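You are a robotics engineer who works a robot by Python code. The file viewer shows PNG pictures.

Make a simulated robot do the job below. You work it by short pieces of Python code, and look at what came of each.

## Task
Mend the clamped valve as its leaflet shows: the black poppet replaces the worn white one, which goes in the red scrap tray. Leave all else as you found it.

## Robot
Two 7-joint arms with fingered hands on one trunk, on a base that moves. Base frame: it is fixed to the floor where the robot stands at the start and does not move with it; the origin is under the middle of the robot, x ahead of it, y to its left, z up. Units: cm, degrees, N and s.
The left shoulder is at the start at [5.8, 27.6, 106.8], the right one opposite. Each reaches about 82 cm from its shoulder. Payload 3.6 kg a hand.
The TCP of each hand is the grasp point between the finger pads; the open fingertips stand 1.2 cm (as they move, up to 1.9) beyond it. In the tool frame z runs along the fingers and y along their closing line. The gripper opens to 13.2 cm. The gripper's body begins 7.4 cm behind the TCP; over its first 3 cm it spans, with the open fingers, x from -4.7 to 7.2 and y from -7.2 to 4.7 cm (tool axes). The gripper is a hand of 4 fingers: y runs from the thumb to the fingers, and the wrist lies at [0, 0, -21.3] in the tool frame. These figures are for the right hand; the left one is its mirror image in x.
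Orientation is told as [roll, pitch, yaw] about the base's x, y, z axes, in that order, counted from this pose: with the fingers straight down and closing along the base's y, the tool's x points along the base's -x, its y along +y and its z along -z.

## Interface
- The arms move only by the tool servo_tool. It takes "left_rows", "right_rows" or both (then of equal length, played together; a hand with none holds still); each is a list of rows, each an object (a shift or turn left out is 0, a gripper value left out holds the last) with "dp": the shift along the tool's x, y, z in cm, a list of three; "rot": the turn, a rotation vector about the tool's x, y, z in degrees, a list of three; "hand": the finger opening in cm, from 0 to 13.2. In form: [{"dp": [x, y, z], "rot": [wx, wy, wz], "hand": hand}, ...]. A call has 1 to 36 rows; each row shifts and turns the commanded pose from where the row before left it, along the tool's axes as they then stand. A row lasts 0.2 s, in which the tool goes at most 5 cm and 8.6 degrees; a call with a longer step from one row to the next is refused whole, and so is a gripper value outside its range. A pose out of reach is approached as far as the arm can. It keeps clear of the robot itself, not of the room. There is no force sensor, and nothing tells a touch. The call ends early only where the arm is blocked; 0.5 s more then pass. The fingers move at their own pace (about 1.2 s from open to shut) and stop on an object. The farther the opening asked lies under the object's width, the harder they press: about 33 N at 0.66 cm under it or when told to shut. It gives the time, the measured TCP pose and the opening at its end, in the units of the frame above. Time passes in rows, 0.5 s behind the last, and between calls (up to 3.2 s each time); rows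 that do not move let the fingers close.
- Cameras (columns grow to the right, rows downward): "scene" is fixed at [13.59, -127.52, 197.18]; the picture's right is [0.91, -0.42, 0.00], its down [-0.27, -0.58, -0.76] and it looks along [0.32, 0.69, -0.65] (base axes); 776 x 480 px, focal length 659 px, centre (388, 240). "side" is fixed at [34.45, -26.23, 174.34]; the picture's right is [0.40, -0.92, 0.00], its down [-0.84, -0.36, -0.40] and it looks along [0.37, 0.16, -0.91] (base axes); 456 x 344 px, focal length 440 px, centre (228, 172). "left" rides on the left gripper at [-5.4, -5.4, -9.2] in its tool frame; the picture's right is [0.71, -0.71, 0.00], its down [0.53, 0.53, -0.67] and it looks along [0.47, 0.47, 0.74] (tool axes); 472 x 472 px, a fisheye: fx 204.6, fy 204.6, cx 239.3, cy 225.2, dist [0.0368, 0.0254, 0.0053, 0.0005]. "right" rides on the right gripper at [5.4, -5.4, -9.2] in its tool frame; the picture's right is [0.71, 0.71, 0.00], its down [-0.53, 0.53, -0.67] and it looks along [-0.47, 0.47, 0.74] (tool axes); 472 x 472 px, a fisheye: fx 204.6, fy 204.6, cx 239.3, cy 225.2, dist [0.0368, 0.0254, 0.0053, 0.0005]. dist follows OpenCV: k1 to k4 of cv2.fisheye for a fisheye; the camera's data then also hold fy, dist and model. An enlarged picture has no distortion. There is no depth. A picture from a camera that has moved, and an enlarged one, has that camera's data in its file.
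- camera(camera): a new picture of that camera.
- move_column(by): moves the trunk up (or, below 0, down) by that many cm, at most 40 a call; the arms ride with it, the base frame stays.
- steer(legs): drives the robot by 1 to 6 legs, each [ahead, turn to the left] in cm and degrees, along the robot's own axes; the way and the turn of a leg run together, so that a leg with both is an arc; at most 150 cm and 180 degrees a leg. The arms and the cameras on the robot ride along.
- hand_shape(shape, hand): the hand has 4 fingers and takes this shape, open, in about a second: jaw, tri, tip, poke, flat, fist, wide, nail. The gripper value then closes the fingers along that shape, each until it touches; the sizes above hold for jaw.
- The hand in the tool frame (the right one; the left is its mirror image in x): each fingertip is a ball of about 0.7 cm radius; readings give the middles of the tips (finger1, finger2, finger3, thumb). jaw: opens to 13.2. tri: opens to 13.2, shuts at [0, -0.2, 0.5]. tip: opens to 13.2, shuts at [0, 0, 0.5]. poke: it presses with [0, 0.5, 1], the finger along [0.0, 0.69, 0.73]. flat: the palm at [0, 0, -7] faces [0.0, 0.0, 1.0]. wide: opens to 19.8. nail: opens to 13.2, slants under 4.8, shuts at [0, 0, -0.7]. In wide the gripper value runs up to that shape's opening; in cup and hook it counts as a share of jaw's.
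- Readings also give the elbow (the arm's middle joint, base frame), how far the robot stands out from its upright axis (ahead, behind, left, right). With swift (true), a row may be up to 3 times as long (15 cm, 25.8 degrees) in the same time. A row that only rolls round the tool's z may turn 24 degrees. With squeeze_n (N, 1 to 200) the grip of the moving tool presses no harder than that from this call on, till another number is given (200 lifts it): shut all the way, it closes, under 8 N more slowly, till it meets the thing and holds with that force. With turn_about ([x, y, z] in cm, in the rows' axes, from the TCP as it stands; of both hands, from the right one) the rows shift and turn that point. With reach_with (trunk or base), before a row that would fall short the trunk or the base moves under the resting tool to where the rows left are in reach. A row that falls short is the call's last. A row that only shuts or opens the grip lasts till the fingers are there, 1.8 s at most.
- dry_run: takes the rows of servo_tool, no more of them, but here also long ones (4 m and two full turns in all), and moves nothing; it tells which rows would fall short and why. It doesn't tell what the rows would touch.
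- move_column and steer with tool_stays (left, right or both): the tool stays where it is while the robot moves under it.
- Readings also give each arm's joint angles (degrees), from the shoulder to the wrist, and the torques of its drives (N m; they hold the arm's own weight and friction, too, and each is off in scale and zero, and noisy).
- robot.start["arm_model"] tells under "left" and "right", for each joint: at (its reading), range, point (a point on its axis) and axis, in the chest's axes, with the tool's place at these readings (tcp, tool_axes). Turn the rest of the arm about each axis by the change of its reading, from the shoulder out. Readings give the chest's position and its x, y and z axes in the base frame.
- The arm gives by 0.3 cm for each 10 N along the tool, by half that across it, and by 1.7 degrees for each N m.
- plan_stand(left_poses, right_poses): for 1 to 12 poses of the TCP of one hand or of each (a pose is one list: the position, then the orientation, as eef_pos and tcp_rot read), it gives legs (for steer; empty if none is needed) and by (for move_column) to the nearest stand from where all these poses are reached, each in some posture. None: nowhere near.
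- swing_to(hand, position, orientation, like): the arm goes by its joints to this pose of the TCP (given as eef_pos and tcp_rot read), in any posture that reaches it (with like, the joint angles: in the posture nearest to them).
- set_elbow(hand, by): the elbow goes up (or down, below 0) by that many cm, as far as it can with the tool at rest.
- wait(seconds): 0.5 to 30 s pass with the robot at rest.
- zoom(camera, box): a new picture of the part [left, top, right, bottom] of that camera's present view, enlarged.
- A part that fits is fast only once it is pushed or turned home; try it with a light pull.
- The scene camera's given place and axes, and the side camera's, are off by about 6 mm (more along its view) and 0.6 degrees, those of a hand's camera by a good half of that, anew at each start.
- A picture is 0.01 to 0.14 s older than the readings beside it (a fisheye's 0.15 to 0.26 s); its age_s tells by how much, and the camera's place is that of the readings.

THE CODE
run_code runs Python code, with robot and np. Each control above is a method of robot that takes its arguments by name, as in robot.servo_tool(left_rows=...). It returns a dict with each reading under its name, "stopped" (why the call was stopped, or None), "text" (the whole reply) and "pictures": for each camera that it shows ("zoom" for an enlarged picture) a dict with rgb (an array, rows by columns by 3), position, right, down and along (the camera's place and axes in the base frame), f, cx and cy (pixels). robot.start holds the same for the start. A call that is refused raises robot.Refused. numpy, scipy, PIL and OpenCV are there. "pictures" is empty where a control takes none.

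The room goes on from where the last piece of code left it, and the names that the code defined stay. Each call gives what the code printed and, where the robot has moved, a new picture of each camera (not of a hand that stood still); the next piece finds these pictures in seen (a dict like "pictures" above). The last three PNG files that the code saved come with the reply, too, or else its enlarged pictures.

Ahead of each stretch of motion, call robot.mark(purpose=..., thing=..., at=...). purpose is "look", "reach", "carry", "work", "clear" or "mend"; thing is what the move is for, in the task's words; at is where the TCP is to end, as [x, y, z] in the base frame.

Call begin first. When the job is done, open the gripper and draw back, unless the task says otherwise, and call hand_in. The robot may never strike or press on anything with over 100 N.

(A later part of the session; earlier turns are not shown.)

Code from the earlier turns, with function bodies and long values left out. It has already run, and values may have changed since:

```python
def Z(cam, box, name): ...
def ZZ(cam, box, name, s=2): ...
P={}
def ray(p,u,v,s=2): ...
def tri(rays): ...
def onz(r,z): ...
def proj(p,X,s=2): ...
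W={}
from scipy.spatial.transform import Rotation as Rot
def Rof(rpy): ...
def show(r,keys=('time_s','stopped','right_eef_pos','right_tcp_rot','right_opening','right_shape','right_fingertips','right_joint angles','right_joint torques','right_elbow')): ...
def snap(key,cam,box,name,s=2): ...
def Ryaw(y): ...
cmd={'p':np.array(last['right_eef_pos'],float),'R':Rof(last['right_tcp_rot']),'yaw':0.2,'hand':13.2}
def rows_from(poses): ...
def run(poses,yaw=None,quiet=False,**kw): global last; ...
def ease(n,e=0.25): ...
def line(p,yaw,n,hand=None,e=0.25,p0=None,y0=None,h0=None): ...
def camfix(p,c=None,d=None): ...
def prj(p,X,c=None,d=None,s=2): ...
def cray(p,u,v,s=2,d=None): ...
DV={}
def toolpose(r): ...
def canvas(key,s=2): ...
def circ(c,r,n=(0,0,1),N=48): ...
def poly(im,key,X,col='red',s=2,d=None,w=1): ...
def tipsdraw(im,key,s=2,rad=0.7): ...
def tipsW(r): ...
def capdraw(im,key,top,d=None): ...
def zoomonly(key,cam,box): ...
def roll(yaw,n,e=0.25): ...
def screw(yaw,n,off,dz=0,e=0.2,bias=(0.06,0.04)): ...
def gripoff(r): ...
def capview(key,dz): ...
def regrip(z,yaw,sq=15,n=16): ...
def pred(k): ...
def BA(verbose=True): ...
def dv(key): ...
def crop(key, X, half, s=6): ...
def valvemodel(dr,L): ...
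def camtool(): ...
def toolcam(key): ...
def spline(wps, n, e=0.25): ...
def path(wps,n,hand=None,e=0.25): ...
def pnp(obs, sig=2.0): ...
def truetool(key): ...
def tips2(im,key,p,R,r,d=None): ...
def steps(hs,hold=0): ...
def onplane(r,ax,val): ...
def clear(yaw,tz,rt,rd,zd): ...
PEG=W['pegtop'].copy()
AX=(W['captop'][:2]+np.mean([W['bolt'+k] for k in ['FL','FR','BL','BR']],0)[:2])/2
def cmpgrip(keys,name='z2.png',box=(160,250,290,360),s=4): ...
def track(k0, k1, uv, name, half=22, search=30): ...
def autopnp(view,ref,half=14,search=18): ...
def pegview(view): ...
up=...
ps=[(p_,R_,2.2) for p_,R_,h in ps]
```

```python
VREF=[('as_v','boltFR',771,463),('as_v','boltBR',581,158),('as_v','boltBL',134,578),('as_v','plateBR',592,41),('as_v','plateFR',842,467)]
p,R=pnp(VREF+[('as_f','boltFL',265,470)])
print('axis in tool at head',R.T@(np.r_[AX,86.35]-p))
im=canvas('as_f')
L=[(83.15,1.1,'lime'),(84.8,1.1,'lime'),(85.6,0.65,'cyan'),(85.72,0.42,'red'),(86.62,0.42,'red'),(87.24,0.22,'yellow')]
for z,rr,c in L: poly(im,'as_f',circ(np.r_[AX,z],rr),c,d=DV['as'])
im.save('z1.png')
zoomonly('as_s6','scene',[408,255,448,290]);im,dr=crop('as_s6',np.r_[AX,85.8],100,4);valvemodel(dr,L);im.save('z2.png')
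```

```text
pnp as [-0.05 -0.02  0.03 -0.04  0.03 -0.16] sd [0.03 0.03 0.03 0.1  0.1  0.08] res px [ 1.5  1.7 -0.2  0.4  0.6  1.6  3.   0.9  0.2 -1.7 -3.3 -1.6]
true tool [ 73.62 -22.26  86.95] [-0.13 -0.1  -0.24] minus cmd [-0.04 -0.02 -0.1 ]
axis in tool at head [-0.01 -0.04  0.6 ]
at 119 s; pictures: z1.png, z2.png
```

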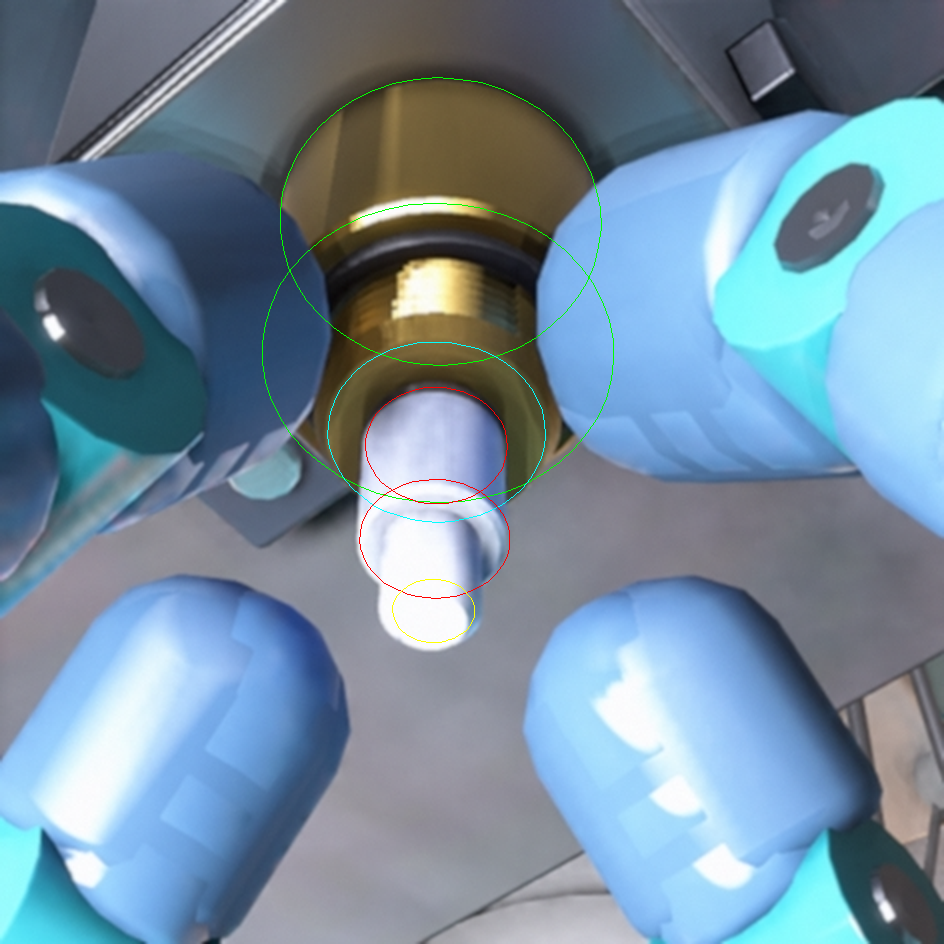

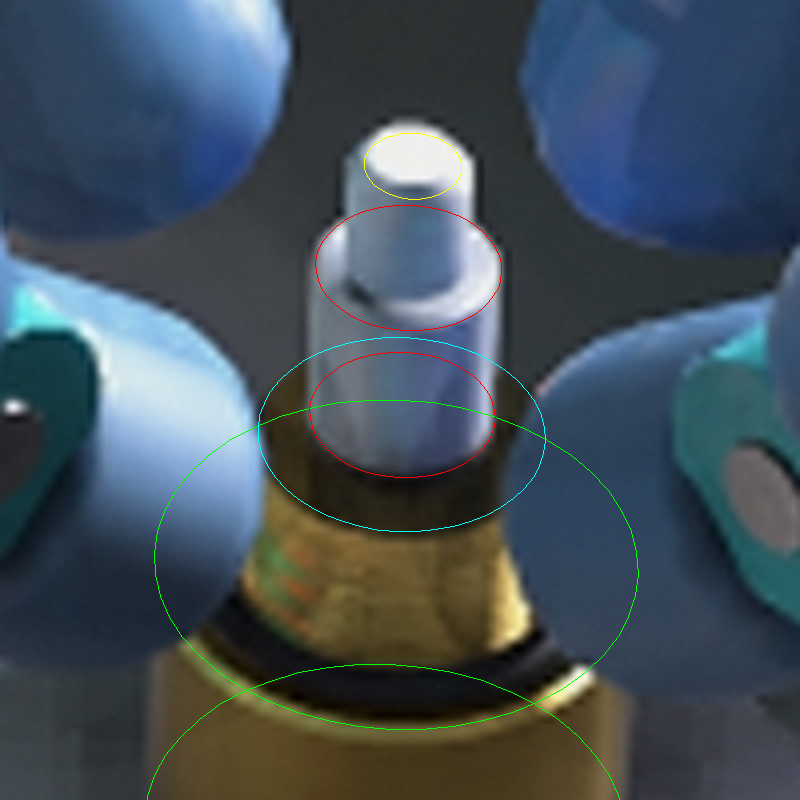

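```python
q=cmd['p']+[0.02,0.0,-0.1]
r=run([(q,cmd['R'],None)],quiet=True)
r=run(steps([0.0],hold=1),squeeze_n=5)
zoomonly('at_f','right',[195,160,285,250]);canvas('at_f').save('z1.png')
SEATcmd=cmd['p'].copy()
t=np.array(r['right_fingertips']);rr=np.hypot(t[:,0],t[:,1])
if rr.max()<1.1 and rr.min()>0.7:
    robot.mark(purpose='carry',thing='white poppet',at=[88.5,-43.5,82])
    r=run(line(cmd['p']+[0,0,3.0],105,7,None,e=0.35))
    zoomonly('au_f','right',[195,160,285,250]);canvas('au_f').save('z2.png')
    zoomonly('au_s6','scene',[408,250,448,285]);canvas('au_s6').save('z3.png')
```

```text
time_s : 120.8
stopped : None
right_eef_pos : [73.57, -22.26, 86.75]
right_tcp_rot : [0.0, 0.1, 104.9]
right_opening : 0.54
right_shape : jaw
right_fingertips : [[0.92, 0.05, 0.47], [0.0, 0.85, 0.47], [-0.82, 0.04, 0.52], [-0.02, -0.89, 0.53]]
right_joint angles : [91.8, 50.9, -106.1, 95.1, 98.3, -59.4, -136.6]
right_joint torques : [14.09, 6.45, 4.59, -1.55, -0.08, 0.05, -0.21]
right_elbow : [57.8, -41.82, 122.78]
cmd [ 73.68 -22.24  86.95] 105 err [-0.11 -0.02 -0.2 ] [-0.1  -0.03 -0.1 ]
time_s : 122.6
stopped : None
right_eef_pos : [73.78, -22.14, 89.76]
right_tcp_rot : [-0.1, 0.1, 104.9]
right_opening : 0.57
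right_shape : jaw
right_fingertips : [[0.92, 0.05, 0.47], [0.0, 0.85, 0.47], [-0.82, 0.04, 0.52], [-0.02, -0.89, 0.53]]
right_joint angles : [94.2, 52.9, -104.4, 96.6, 100.2, -62.4, -137.1]
right_joint torques : [13.8, 6.03, 4.69, -1.65, -0.01, 0.02, -0.22]
right_elbow : [57.29, -42.38, 123.91]
cmd [ 73.68 -22.24  89.95] 105 err [ 0.1   0.1  -0.19] [-0.07 -0.12 -0.1 ]
at 123 s; pictures: scene, right, side, z1.png, z2.png, z3.png
```

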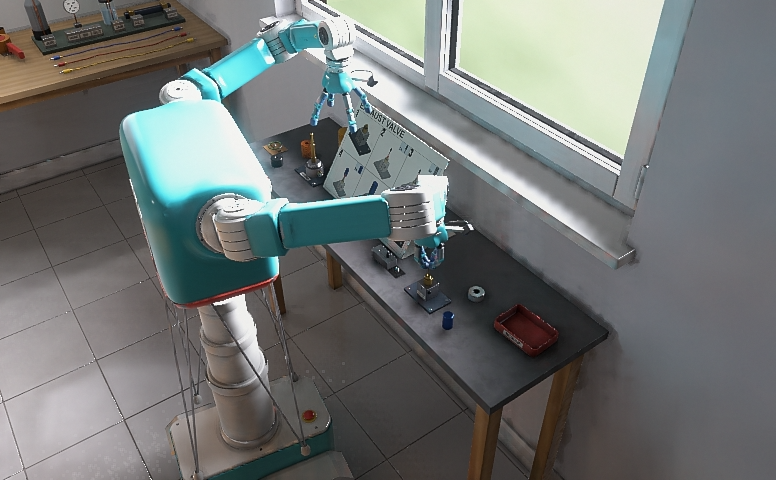

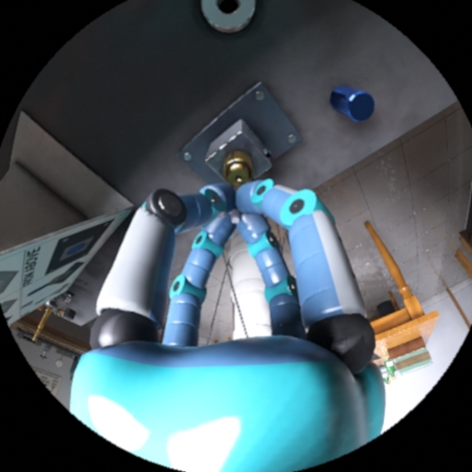

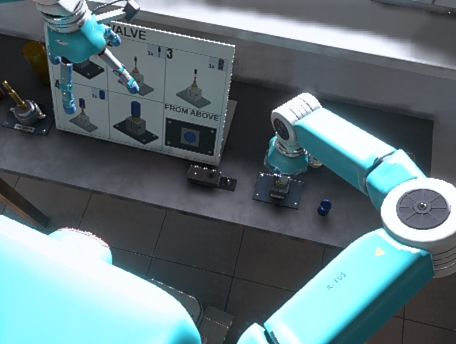

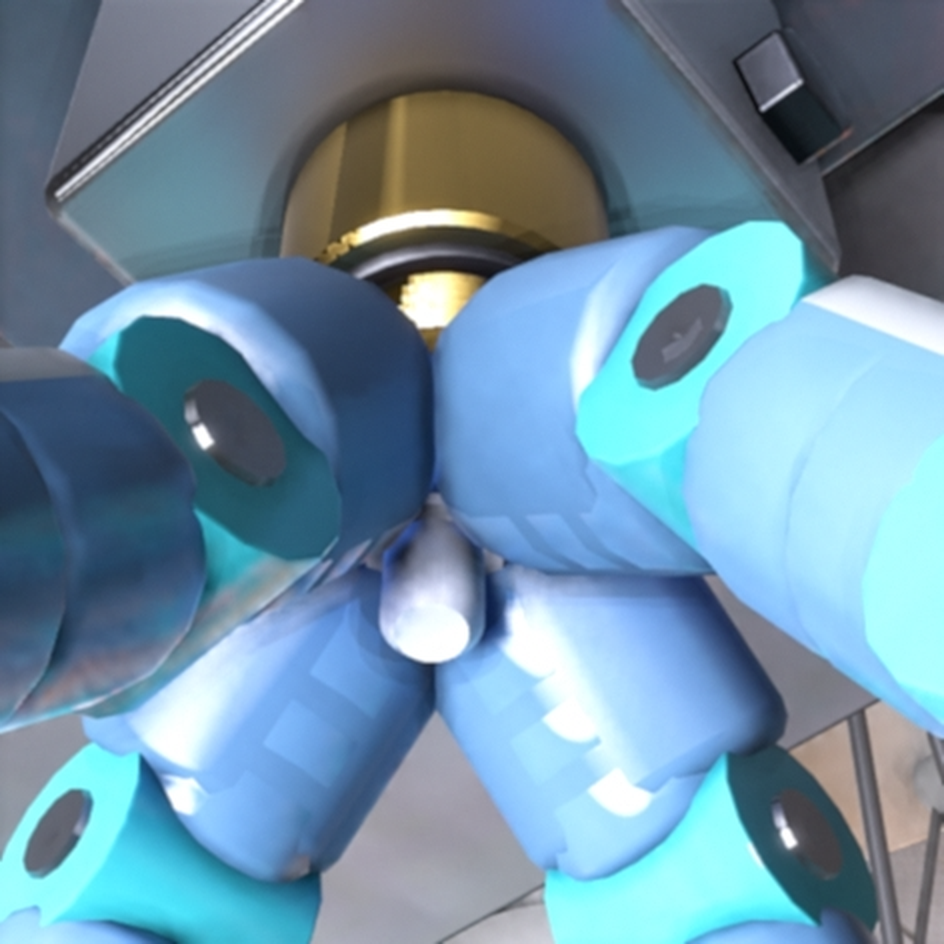

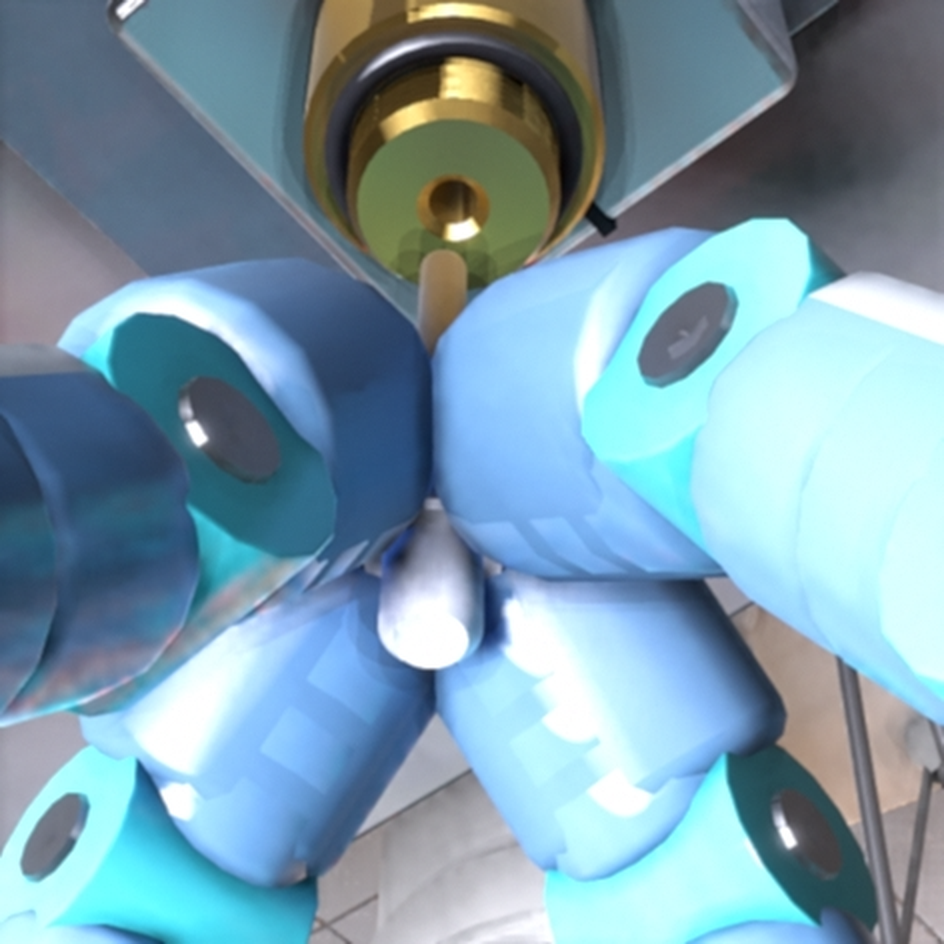

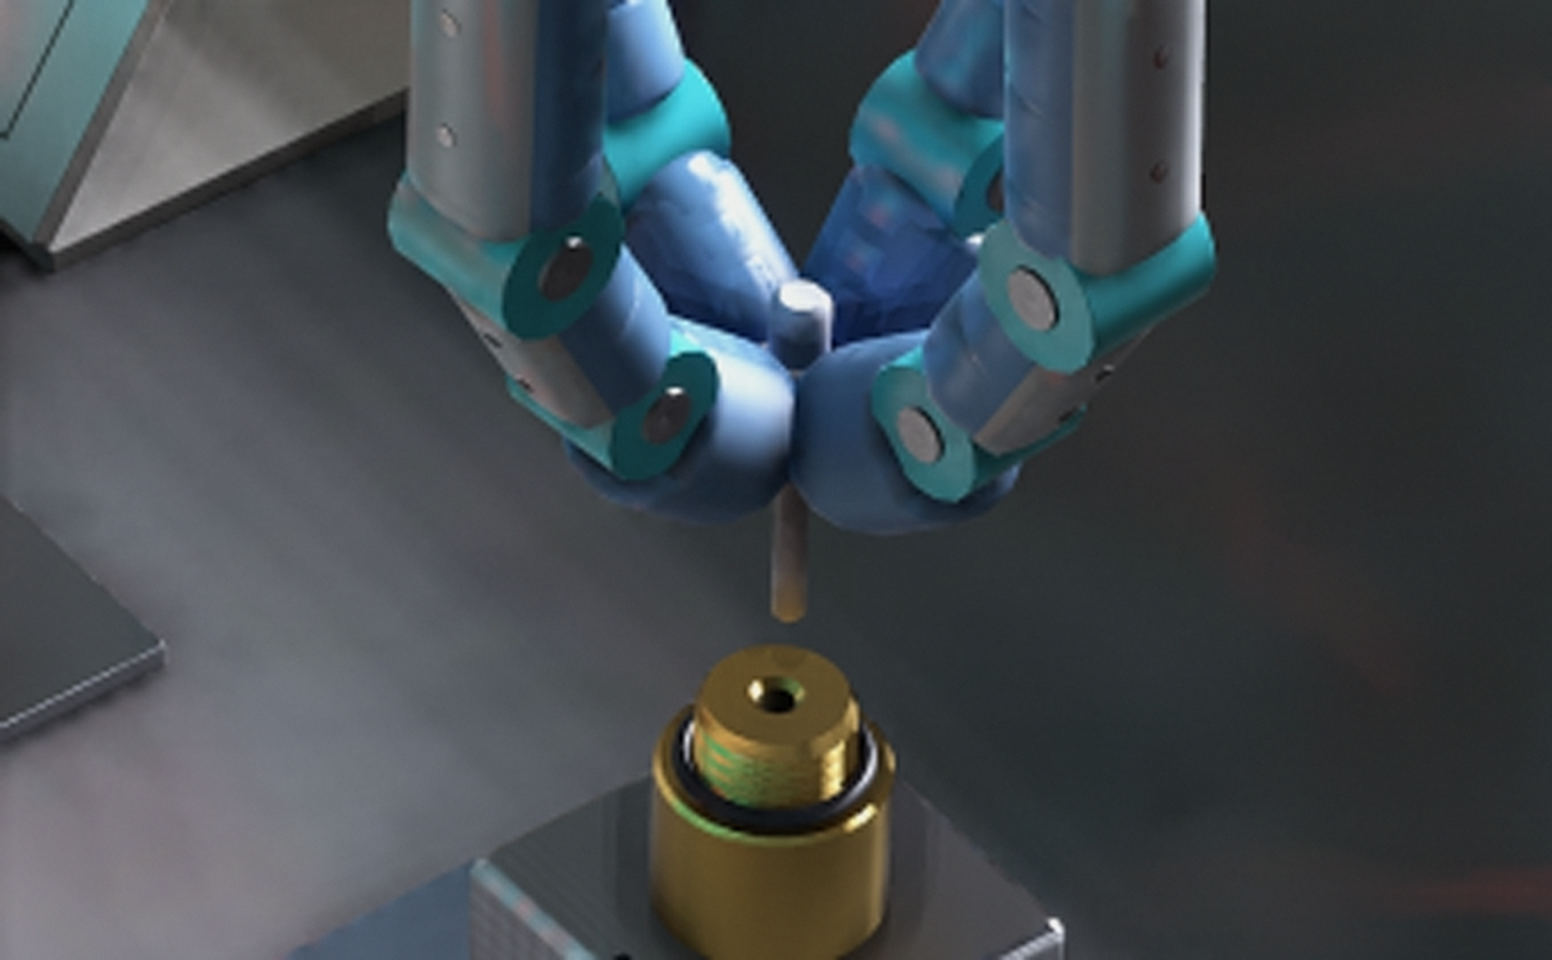

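```python
zoomonly('au_v','right',[165,80,320,205]);
TC=[]
for a,b in [((808,345),(432,208)),((1212,630),(775,255)),((975,808),(768,468)),((578,500),(415,415))]:
    TC.append(tri([cray(P['sc_tray'],*a),cray(P['sd_tray'],*b)])[0]);print(TC[-1])
TC=np.array(TC);tcen=TC.mean(0);print(tcen)
HOLE=tri([cray(P['au_s6'],776,692),cray(P['au_f'],453,209)]);print('hole',HOLE)
def Rt(yaw,tilt,az=-15):
    ax=np.array([np.sin(np.radians(az)),-np.cos(np.radians(az)),0])  # fingers lean outward along azimuth az
    return Rot.from_rotvec(ax*tilt,degrees=True).as_matrix()@Ryaw(yaw)
print(Rt(80,15)[:,2])
tgt=np.array([tcen[0]-1.0,tcen[1]+1.0,81.9])
q=spline([np.r_[cmd['p'],105],[77,-27,91,101],[85,-39,88.5,88],np.r_[tgt[:2]-[0.6,-0.2],85,82],np.r_[tgt,80]],14,0.22)
tl=15*np.clip(ease(14,0.22)*1.2,0,1)
ps=[(a[:3],Rt(a[3],t),None) for a,t in zip(q,tl)]
print(robot.dry_run(right_rows=rows_from(ps))['text'])
```

```text
[ 91.26 -36.84  81.08]
[ 94.29 -48.86  81.3 ]
[ 86.26 -50.77  80.96]
[ 83.32 -38.7   80.88]
[ 88.78 -43.79  81.06]
hole (array([ 73.64, -22.21,  85.61]), [np.float64(0.035646584970719555), np.float64(0.03564658497071)])
[ 0.25 -0.07 -0.97]
every row is in reach
right fingertips at the last pose, as now bent (base frame): [[87.6, -43.8, 81.4], [87.0, -42.8, 81.1], [87.9, -42.1, 81.3], [88.7, -43.1, 81.6]]
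at 123 s; pictures: scene, side, 237_zoom.png
```

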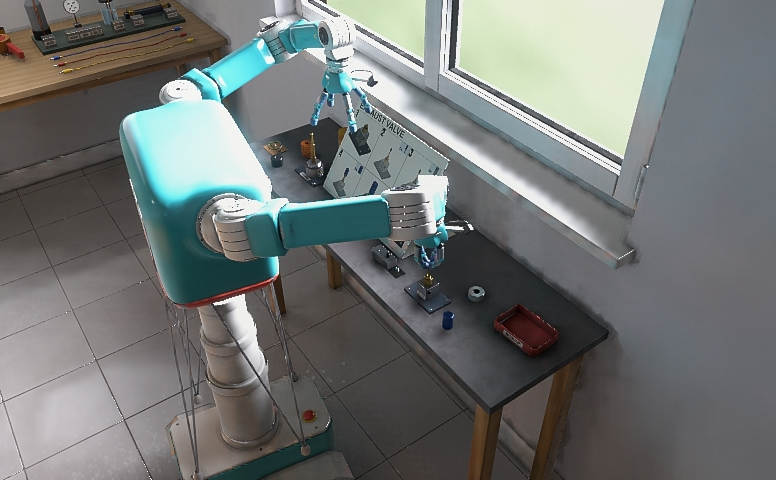

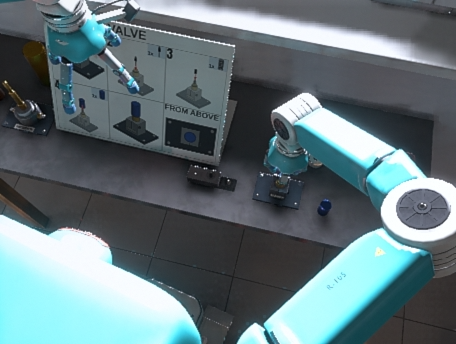

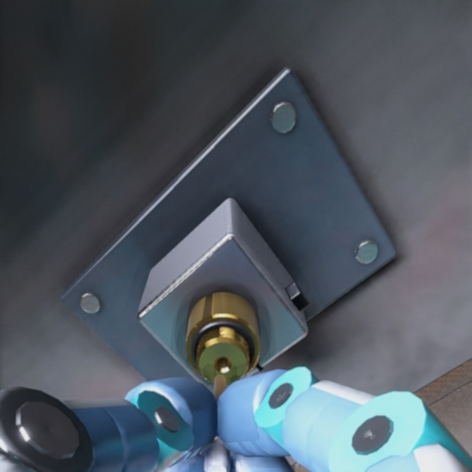

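```python
tgt=np.array([88.3,-43.2,81.85])
robot.mark(purpose='carry',thing='white poppet',at=tgt.tolist())
q=spline([np.r_[cmd['p'],105],[77,-27,91,98],[85.3,-39.3,88.5,74],np.r_[tgt[:2]-[0.6,-0.2],85,63],np.r_[tgt,60]],15,0.22)
tl=15*np.clip(ease(15,0.22)*1.2,0,1)
ps=[(a[:3],Rt(a[3],t),None) for a,t in zip(q,tl)]
t=robot.dry_run(right_rows=rows_from(ps))['text'];print(t)
if t.startswith('every row'):
    r=run(ps,yaw=60)
    zoomonly('av_sc','scene',[485,285,575,365]);canvas('av_sc').save('z1.png')
```

```text
every row is in reach
right fingertips at the last pose, as now bent (base frame): [[87.9, -44.1, 81.2], [87.7, -42.9, 81.1], [88.7, -42.6, 81.3], [89.1, -43.8, 81.5]]
time_s : 126.0
stopped : None
right_eef_pos : [88.08, -43.25, 81.76]
right_tcp_rot : [-15.0, -3.7, 60.3]
right_opening : 0.57
right_shape : jaw
right_fingertips : [[0.92, 0.05, 0.47], [0.0, 0.85, 0.47], [-0.82, 0.04, 0.52], [-0.02, -0.89, 0.53]]
right_joint angles : [76.2, 50.7, -102.0, 51.6, 101.7, -48.4, -133.1]
right_joint torques : [14.77, 8.32, 3.04, -2.43, -0.19, 0.31, -0.12]
right_elbow : [56.69, -44.24, 115.35]
cmd [ 88.3  -43.2   81.85] 60 err [-0.22 -0.05 -0.09] [-0.36 -0.35 -0.22]
at 126 s; pictures: scene, right, side, z1.png
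```

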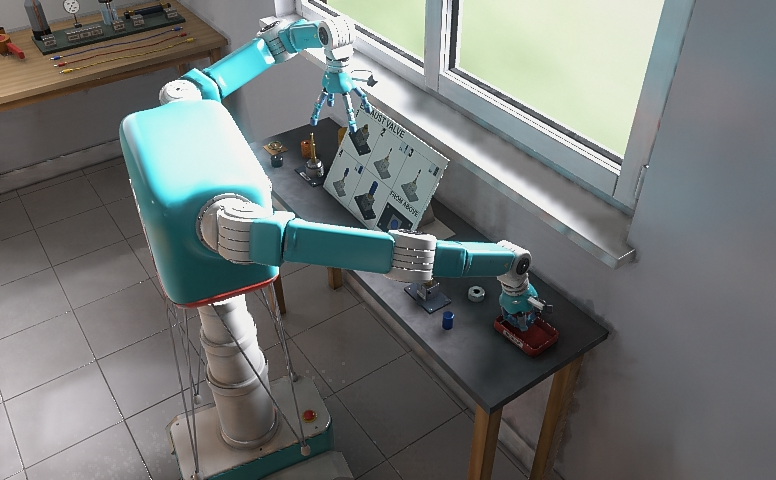

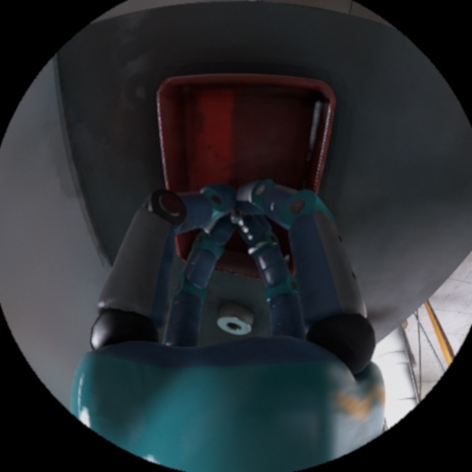

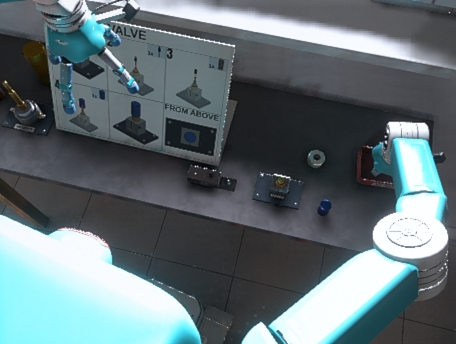

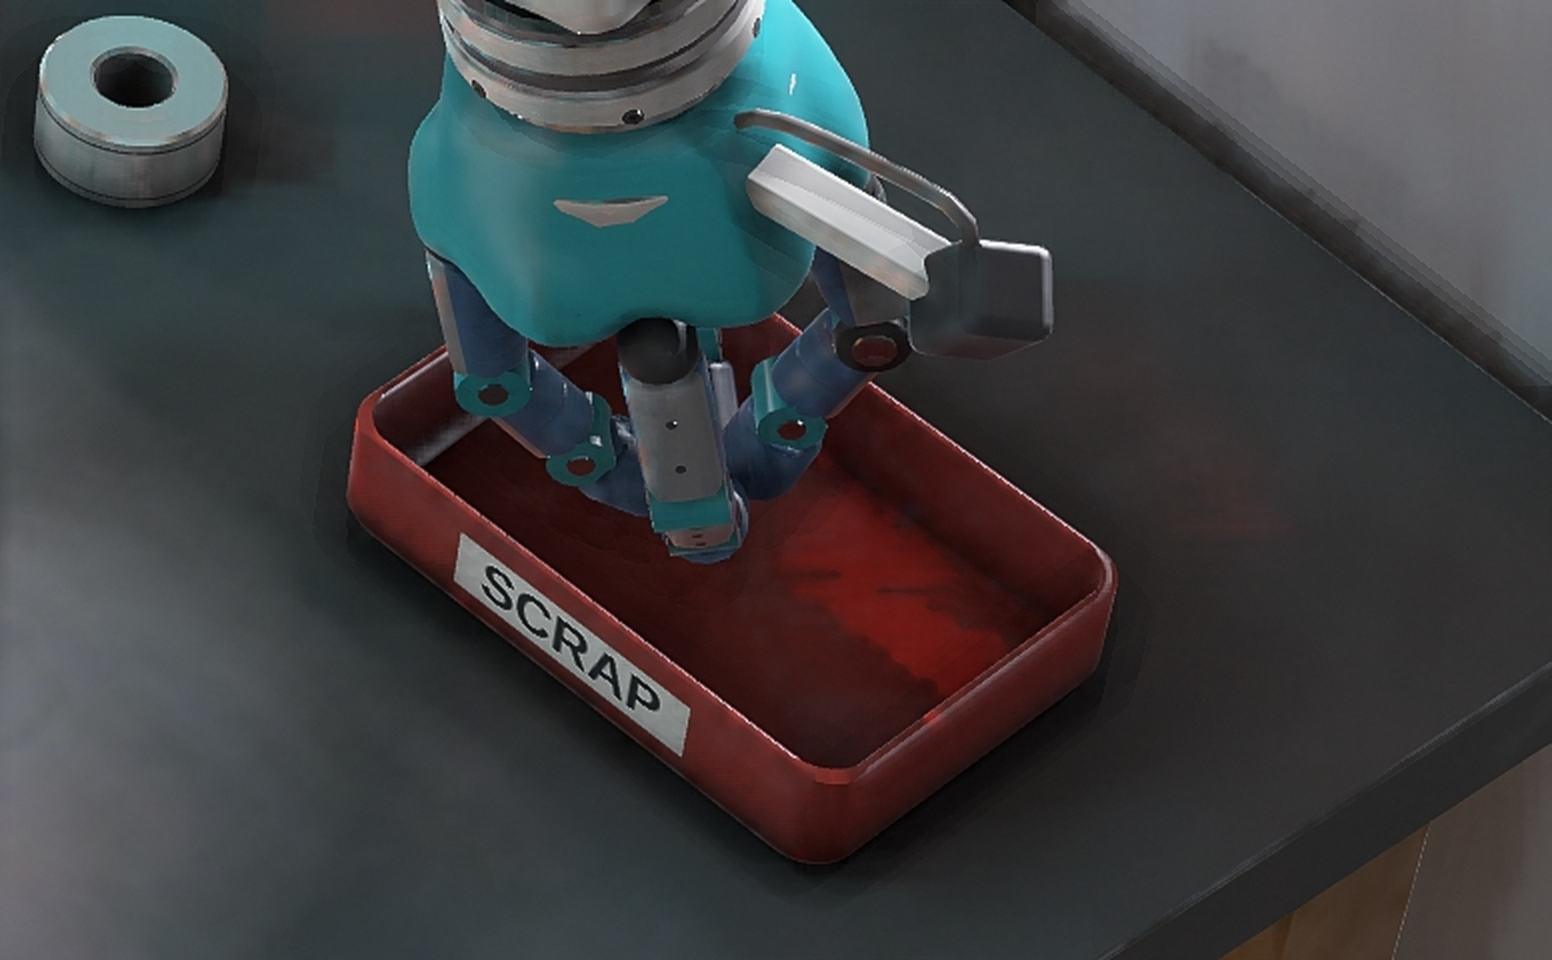

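```python
robot.mark(purpose='clear',thing='white poppet',at=[87.2,-42.8,86])
r=run(steps([2.2],hold=2),quiet=True,squeeze_n=200)
POP=W['poptop'].copy()
robot.mark(purpose='reach',thing='black poppet',at=[float(POP[0]),float(POP[1]),82.05])
n=19;s=ease(n,0.2)
q=spline([np.r_[cmd['p'],60],[87.3,-42.9,85.5,61],[81,-32,91,78],[72.3,-14,90.5,100],[70.05,-7.0,86.8,105],[POP[0]+0.03,POP[1],84.0,105]],n,0.2)
tl=15*np.clip(1-(s-0.05)*1.6,0,1)
ps=[(a[:3],Rt(a[3],t),None) for a,t in zip(q,tl)]
t=robot.dry_run(right_rows=rows_from(ps))['text'];print(t)
if t.startswith('every row'):
    r=run(ps,yaw=105)
    zoomonly('aw_sc','scene',[485,285,575,365]);canvas('aw_sc').save('z1.png')
    zoomonly('aw_f','right',[195,160,285,250]);canvas('aw_f').save('z2.png');pred('aw_f')
    zoomonly('aw_v','right',[185,115,325,235]);canvas('aw_v').save('z3.png');pred('aw_v')
```

```text
every row is in reach
right fingertips at the last pose, as now bent (base frame): [[70.4, -8.4, 83.3], [68.2, -7.1, 83.3], [69.6, -5.0, 83.3], [71.6, -6.2, 83.3]]
time_s : 131.8
stopped : None
right_eef_pos : [69.96, -6.56, 83.89]
right_tcp_rot : [0.0, 0.1, 105.0]
right_opening : 2.2
right_shape : jaw
right_fingertips : [[1.69, -0.01, 0.4], [-0.05, 1.83, 0.43], [-1.73, 0.1, 0.52], [0.02, -1.67, 0.5]]
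right_joint angles : [94.0, 28.1, -104.7, 89.8, 96.5, -59.0, -117.8]
right_joint torques : [13.81, 6.23, 4.45, -1.26, -0.13, 0.17, -0.14]
right_elbow : [61.49, -30.13, 119.93]
cmd [69.98 -6.64 84.  ] 105 err [-0.02  0.08 -0.11] [-0.1  -0.03 -0.  ]
aw_f {'hole': [107.0, 547.0], 'poptop': [470.0, 418.0], 'hFL': [77.0, 783.0], 'hFR': [857.0, 272.0]}
aw_v {'hole': [148.0, 735.0], 'poptop': [362.0, 659.0], 'pegtop': [676.0, 276.0], 'hFL': [130.0, 875.0], 'hBR': [417.0, 356.0], 'hFR': [591.0, 573.0], 'hpBR': [731.0, 5.0], 'hpFR': [869.0, 265.0]}
at 132 s; pictures: scene, right, side, z1.png, z2.png, z3.png
```

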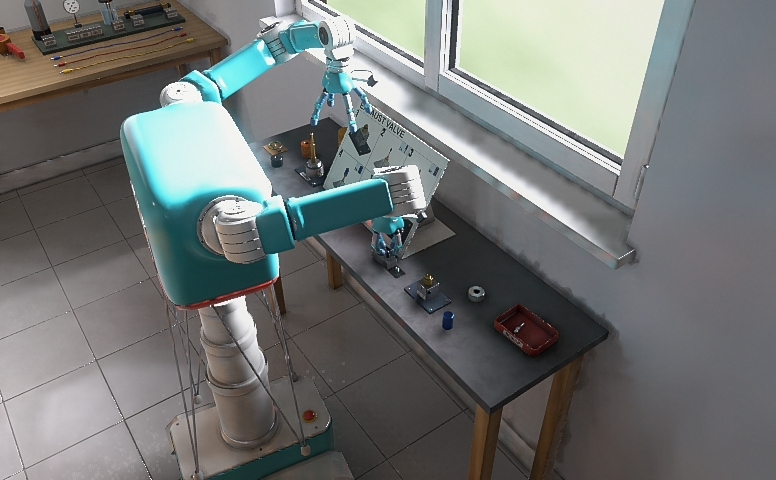

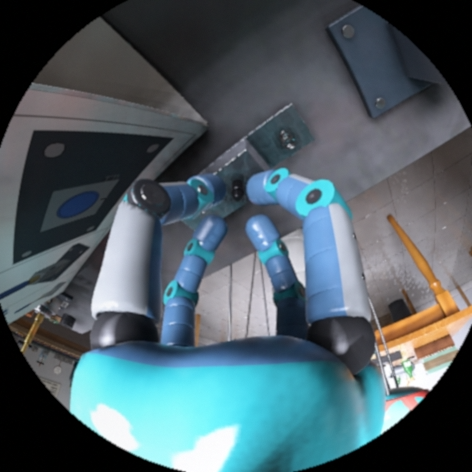

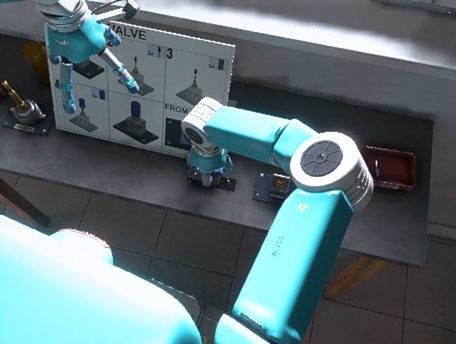

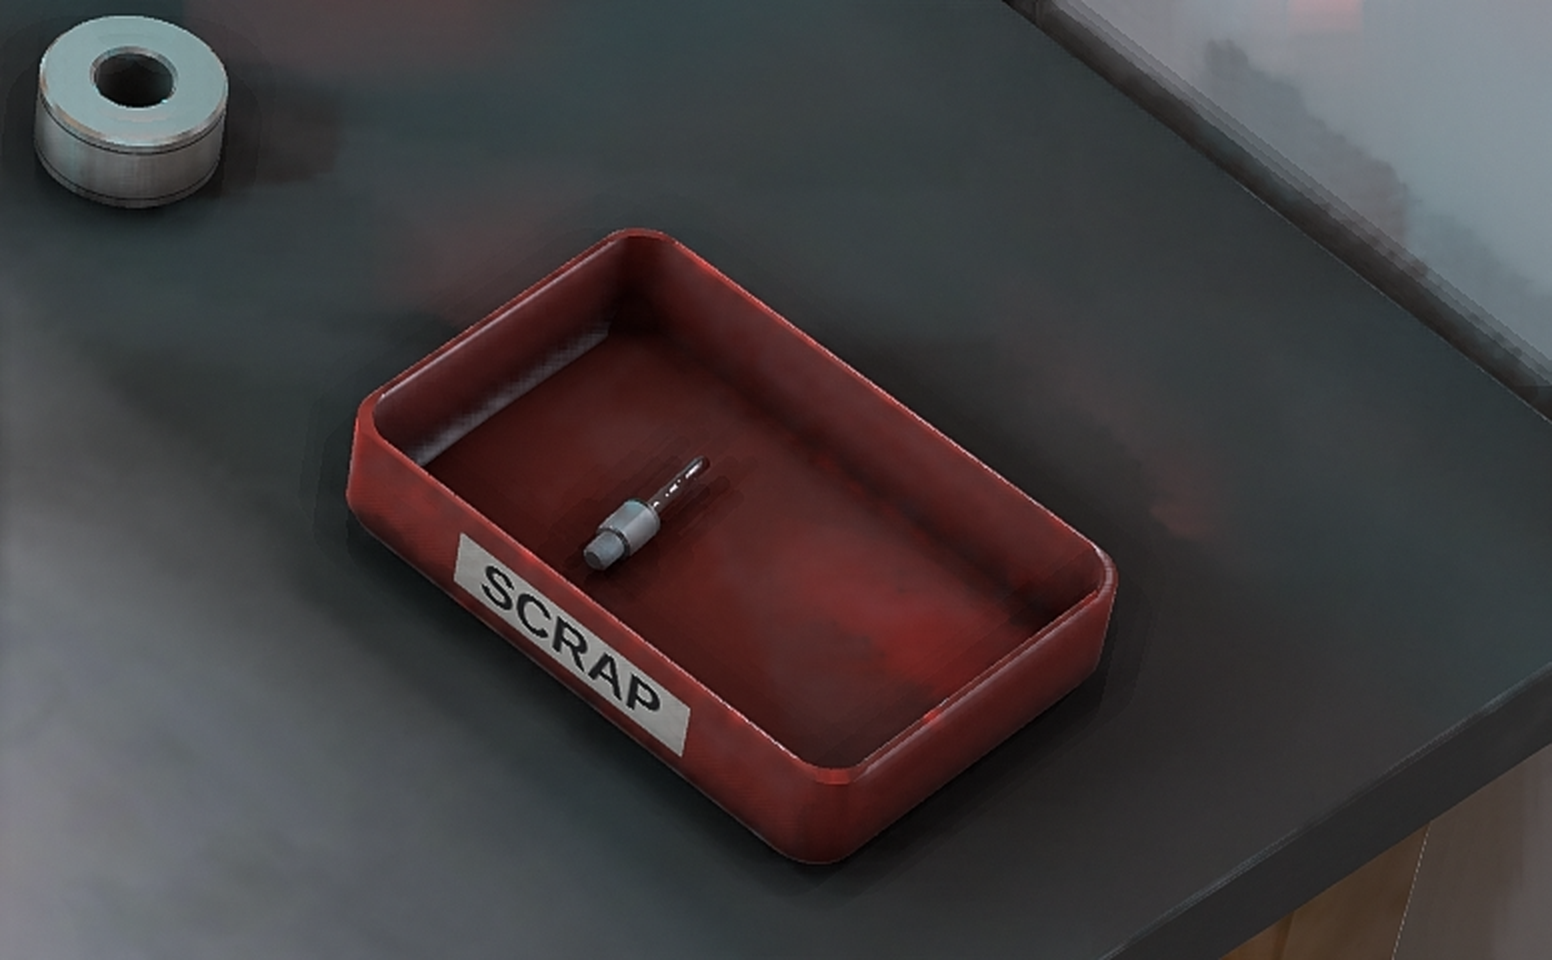

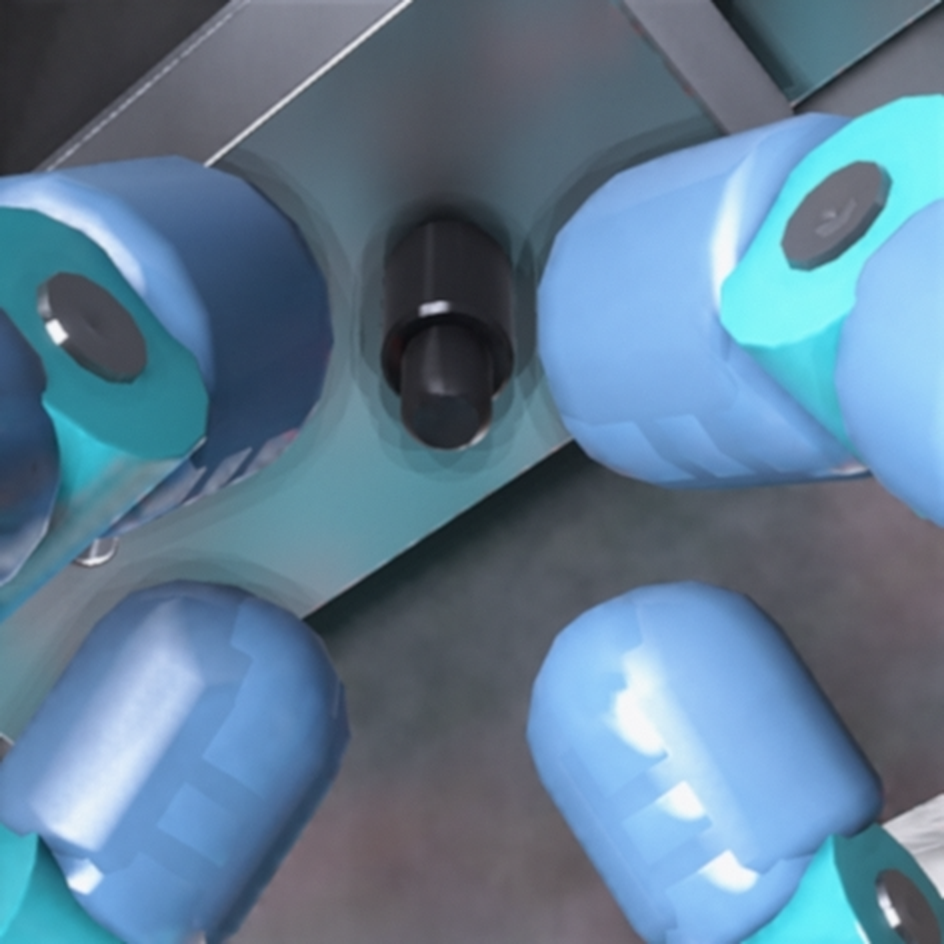

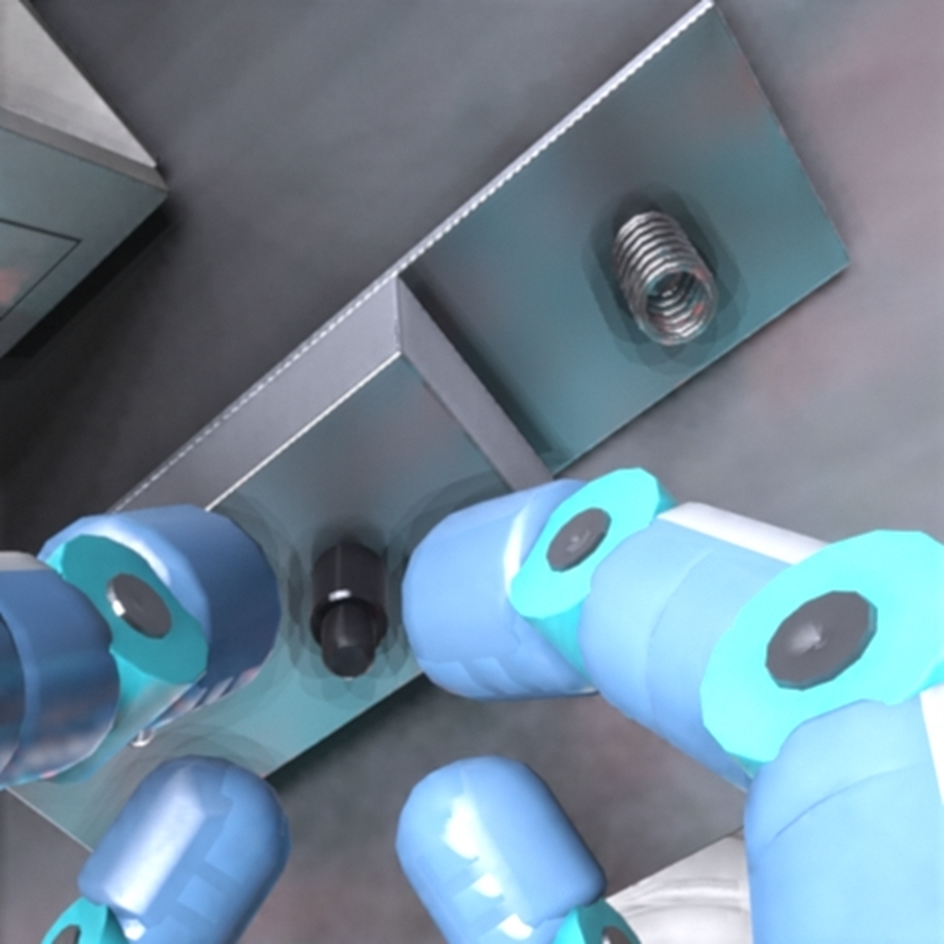

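```python
zoomonly('aw_r','right',[320,5,420,120]);canvas('aw_r').save('z1.png');pred('aw_r')
HREF=[('aw_v','hpFR',849,264),('aw_v','hBR',402,351),('aw_v','hpBR',713,3),('aw_f','hole',90,544)]
p,R=pnp(HREF+[('aw_f','poptop',446,418)])
X=onz(cray(P['aw_f'],446,418,d=DV['aw']),80.74+1.68);print('poppet top',X,'in tool',R.T@(X-p))
X=onz(cray(P['aw_f'],448,357,d=DV['aw']),80.74+1.0);print('poppet shoulder',X,'in tool',R.T@(X-p))
X=onz(cray(P['aw_v'],678,307,d=DV['aw']),78.42+1.7);print('spring top on peg',X,PEG)
```

```text
aw_r {'boltBL': [204.0, 416.0], 'boltFL': [261.0, 765.0], 'plateBL': [118.0, 410.0], 'plateFL': [214.0, 834.0]}
pnp aw [-0.05 -0.11  0.04 -0.12  0.11 -0.05] sd [0.03 0.03 0.02 0.1  0.11 0.09] res px [ 4.1 -1.1  0.1  4.1  0.3  2.  -2.   0.9 -0.2 -3.8]
true tool [69.93 -6.6  83.9 ] [-0.28  0.02 -0.02] minus cmd [-0.05  0.04 -0.1 ]
poppet top [69.97 -6.65 82.42] in tool [ 0.05 -0.03  1.48]
poppet shoulder [69.95 -6.65 81.74] in tool [ 0.05 -0.02  2.16]
spring top on peg [ 70.64 -10.89  80.12] [ 70.67 -10.89  79.21]
at 132 s; pictures: z1.png
```

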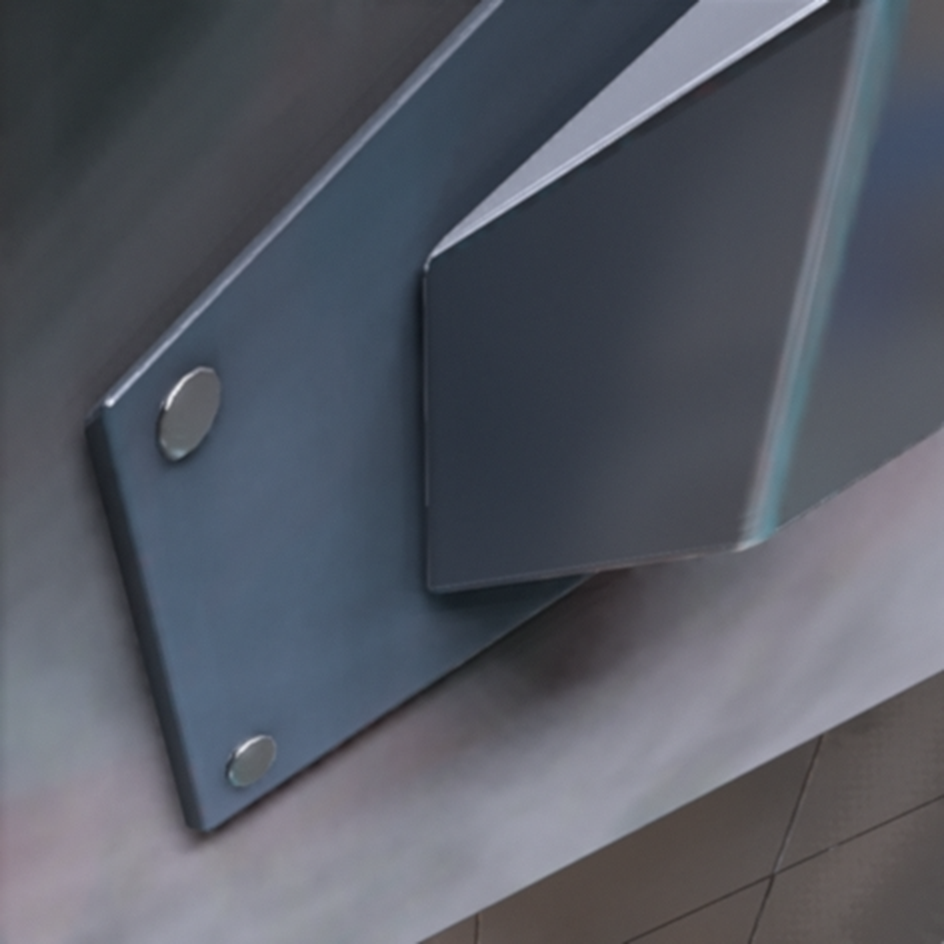

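```python
r=run(line([cmd['p'][0]+0.03,cmd['p'][1]-0.04,82.14],105,4,None,e=0.3))
zoomonly('ax_f','right',[195,160,285,250]);im=canvas('ax_f')
tc=toolcam('as_f');pa,Ra=truetool('as_f')
# where the white poppet's shoulder and top were in the hand, for comparison
P['tool_f']=tc
for z,rr in [(0.27,0.42),(-0.39,0.22),(1.29,0.42)]: poly(im,'tool_f',circ([0,0,z],rr),'red')
im.save('z1.png')
zoomonly('ax_sc','scene',[366,238,406,273]);canvas('ax_sc').save('z2.png')
```

```text
time_s : 132.9
stopped : None
right_eef_pos : [70.07, -6.91, 82.02]
right_tcp_rot : [0.0, 0.1, 104.9]
right_opening : 2.2
right_shape : jaw
right_fingertips : [[1.69, -0.01, 0.4], [-0.05, 1.83, 0.43], [-1.73, 0.1, 0.52], [0.02, -1.67, 0.5]]
right_joint angles : [92.0, 27.1, -105.5, 88.2, 95.0, -58.0, -117.9]
right_joint torques : [13.5, 5.63, 3.99, -1.8, -0.14, 0.18, -0.14]
right_elbow : [61.53, -30.01, 118.85]
cmd [70.01 -6.68 82.14] 105 err [ 0.06 -0.23 -0.12] [-0.1  -0.03 -0.1 ]
at 133 s; pictures: scene, right, side, z1.png, z2.png
```

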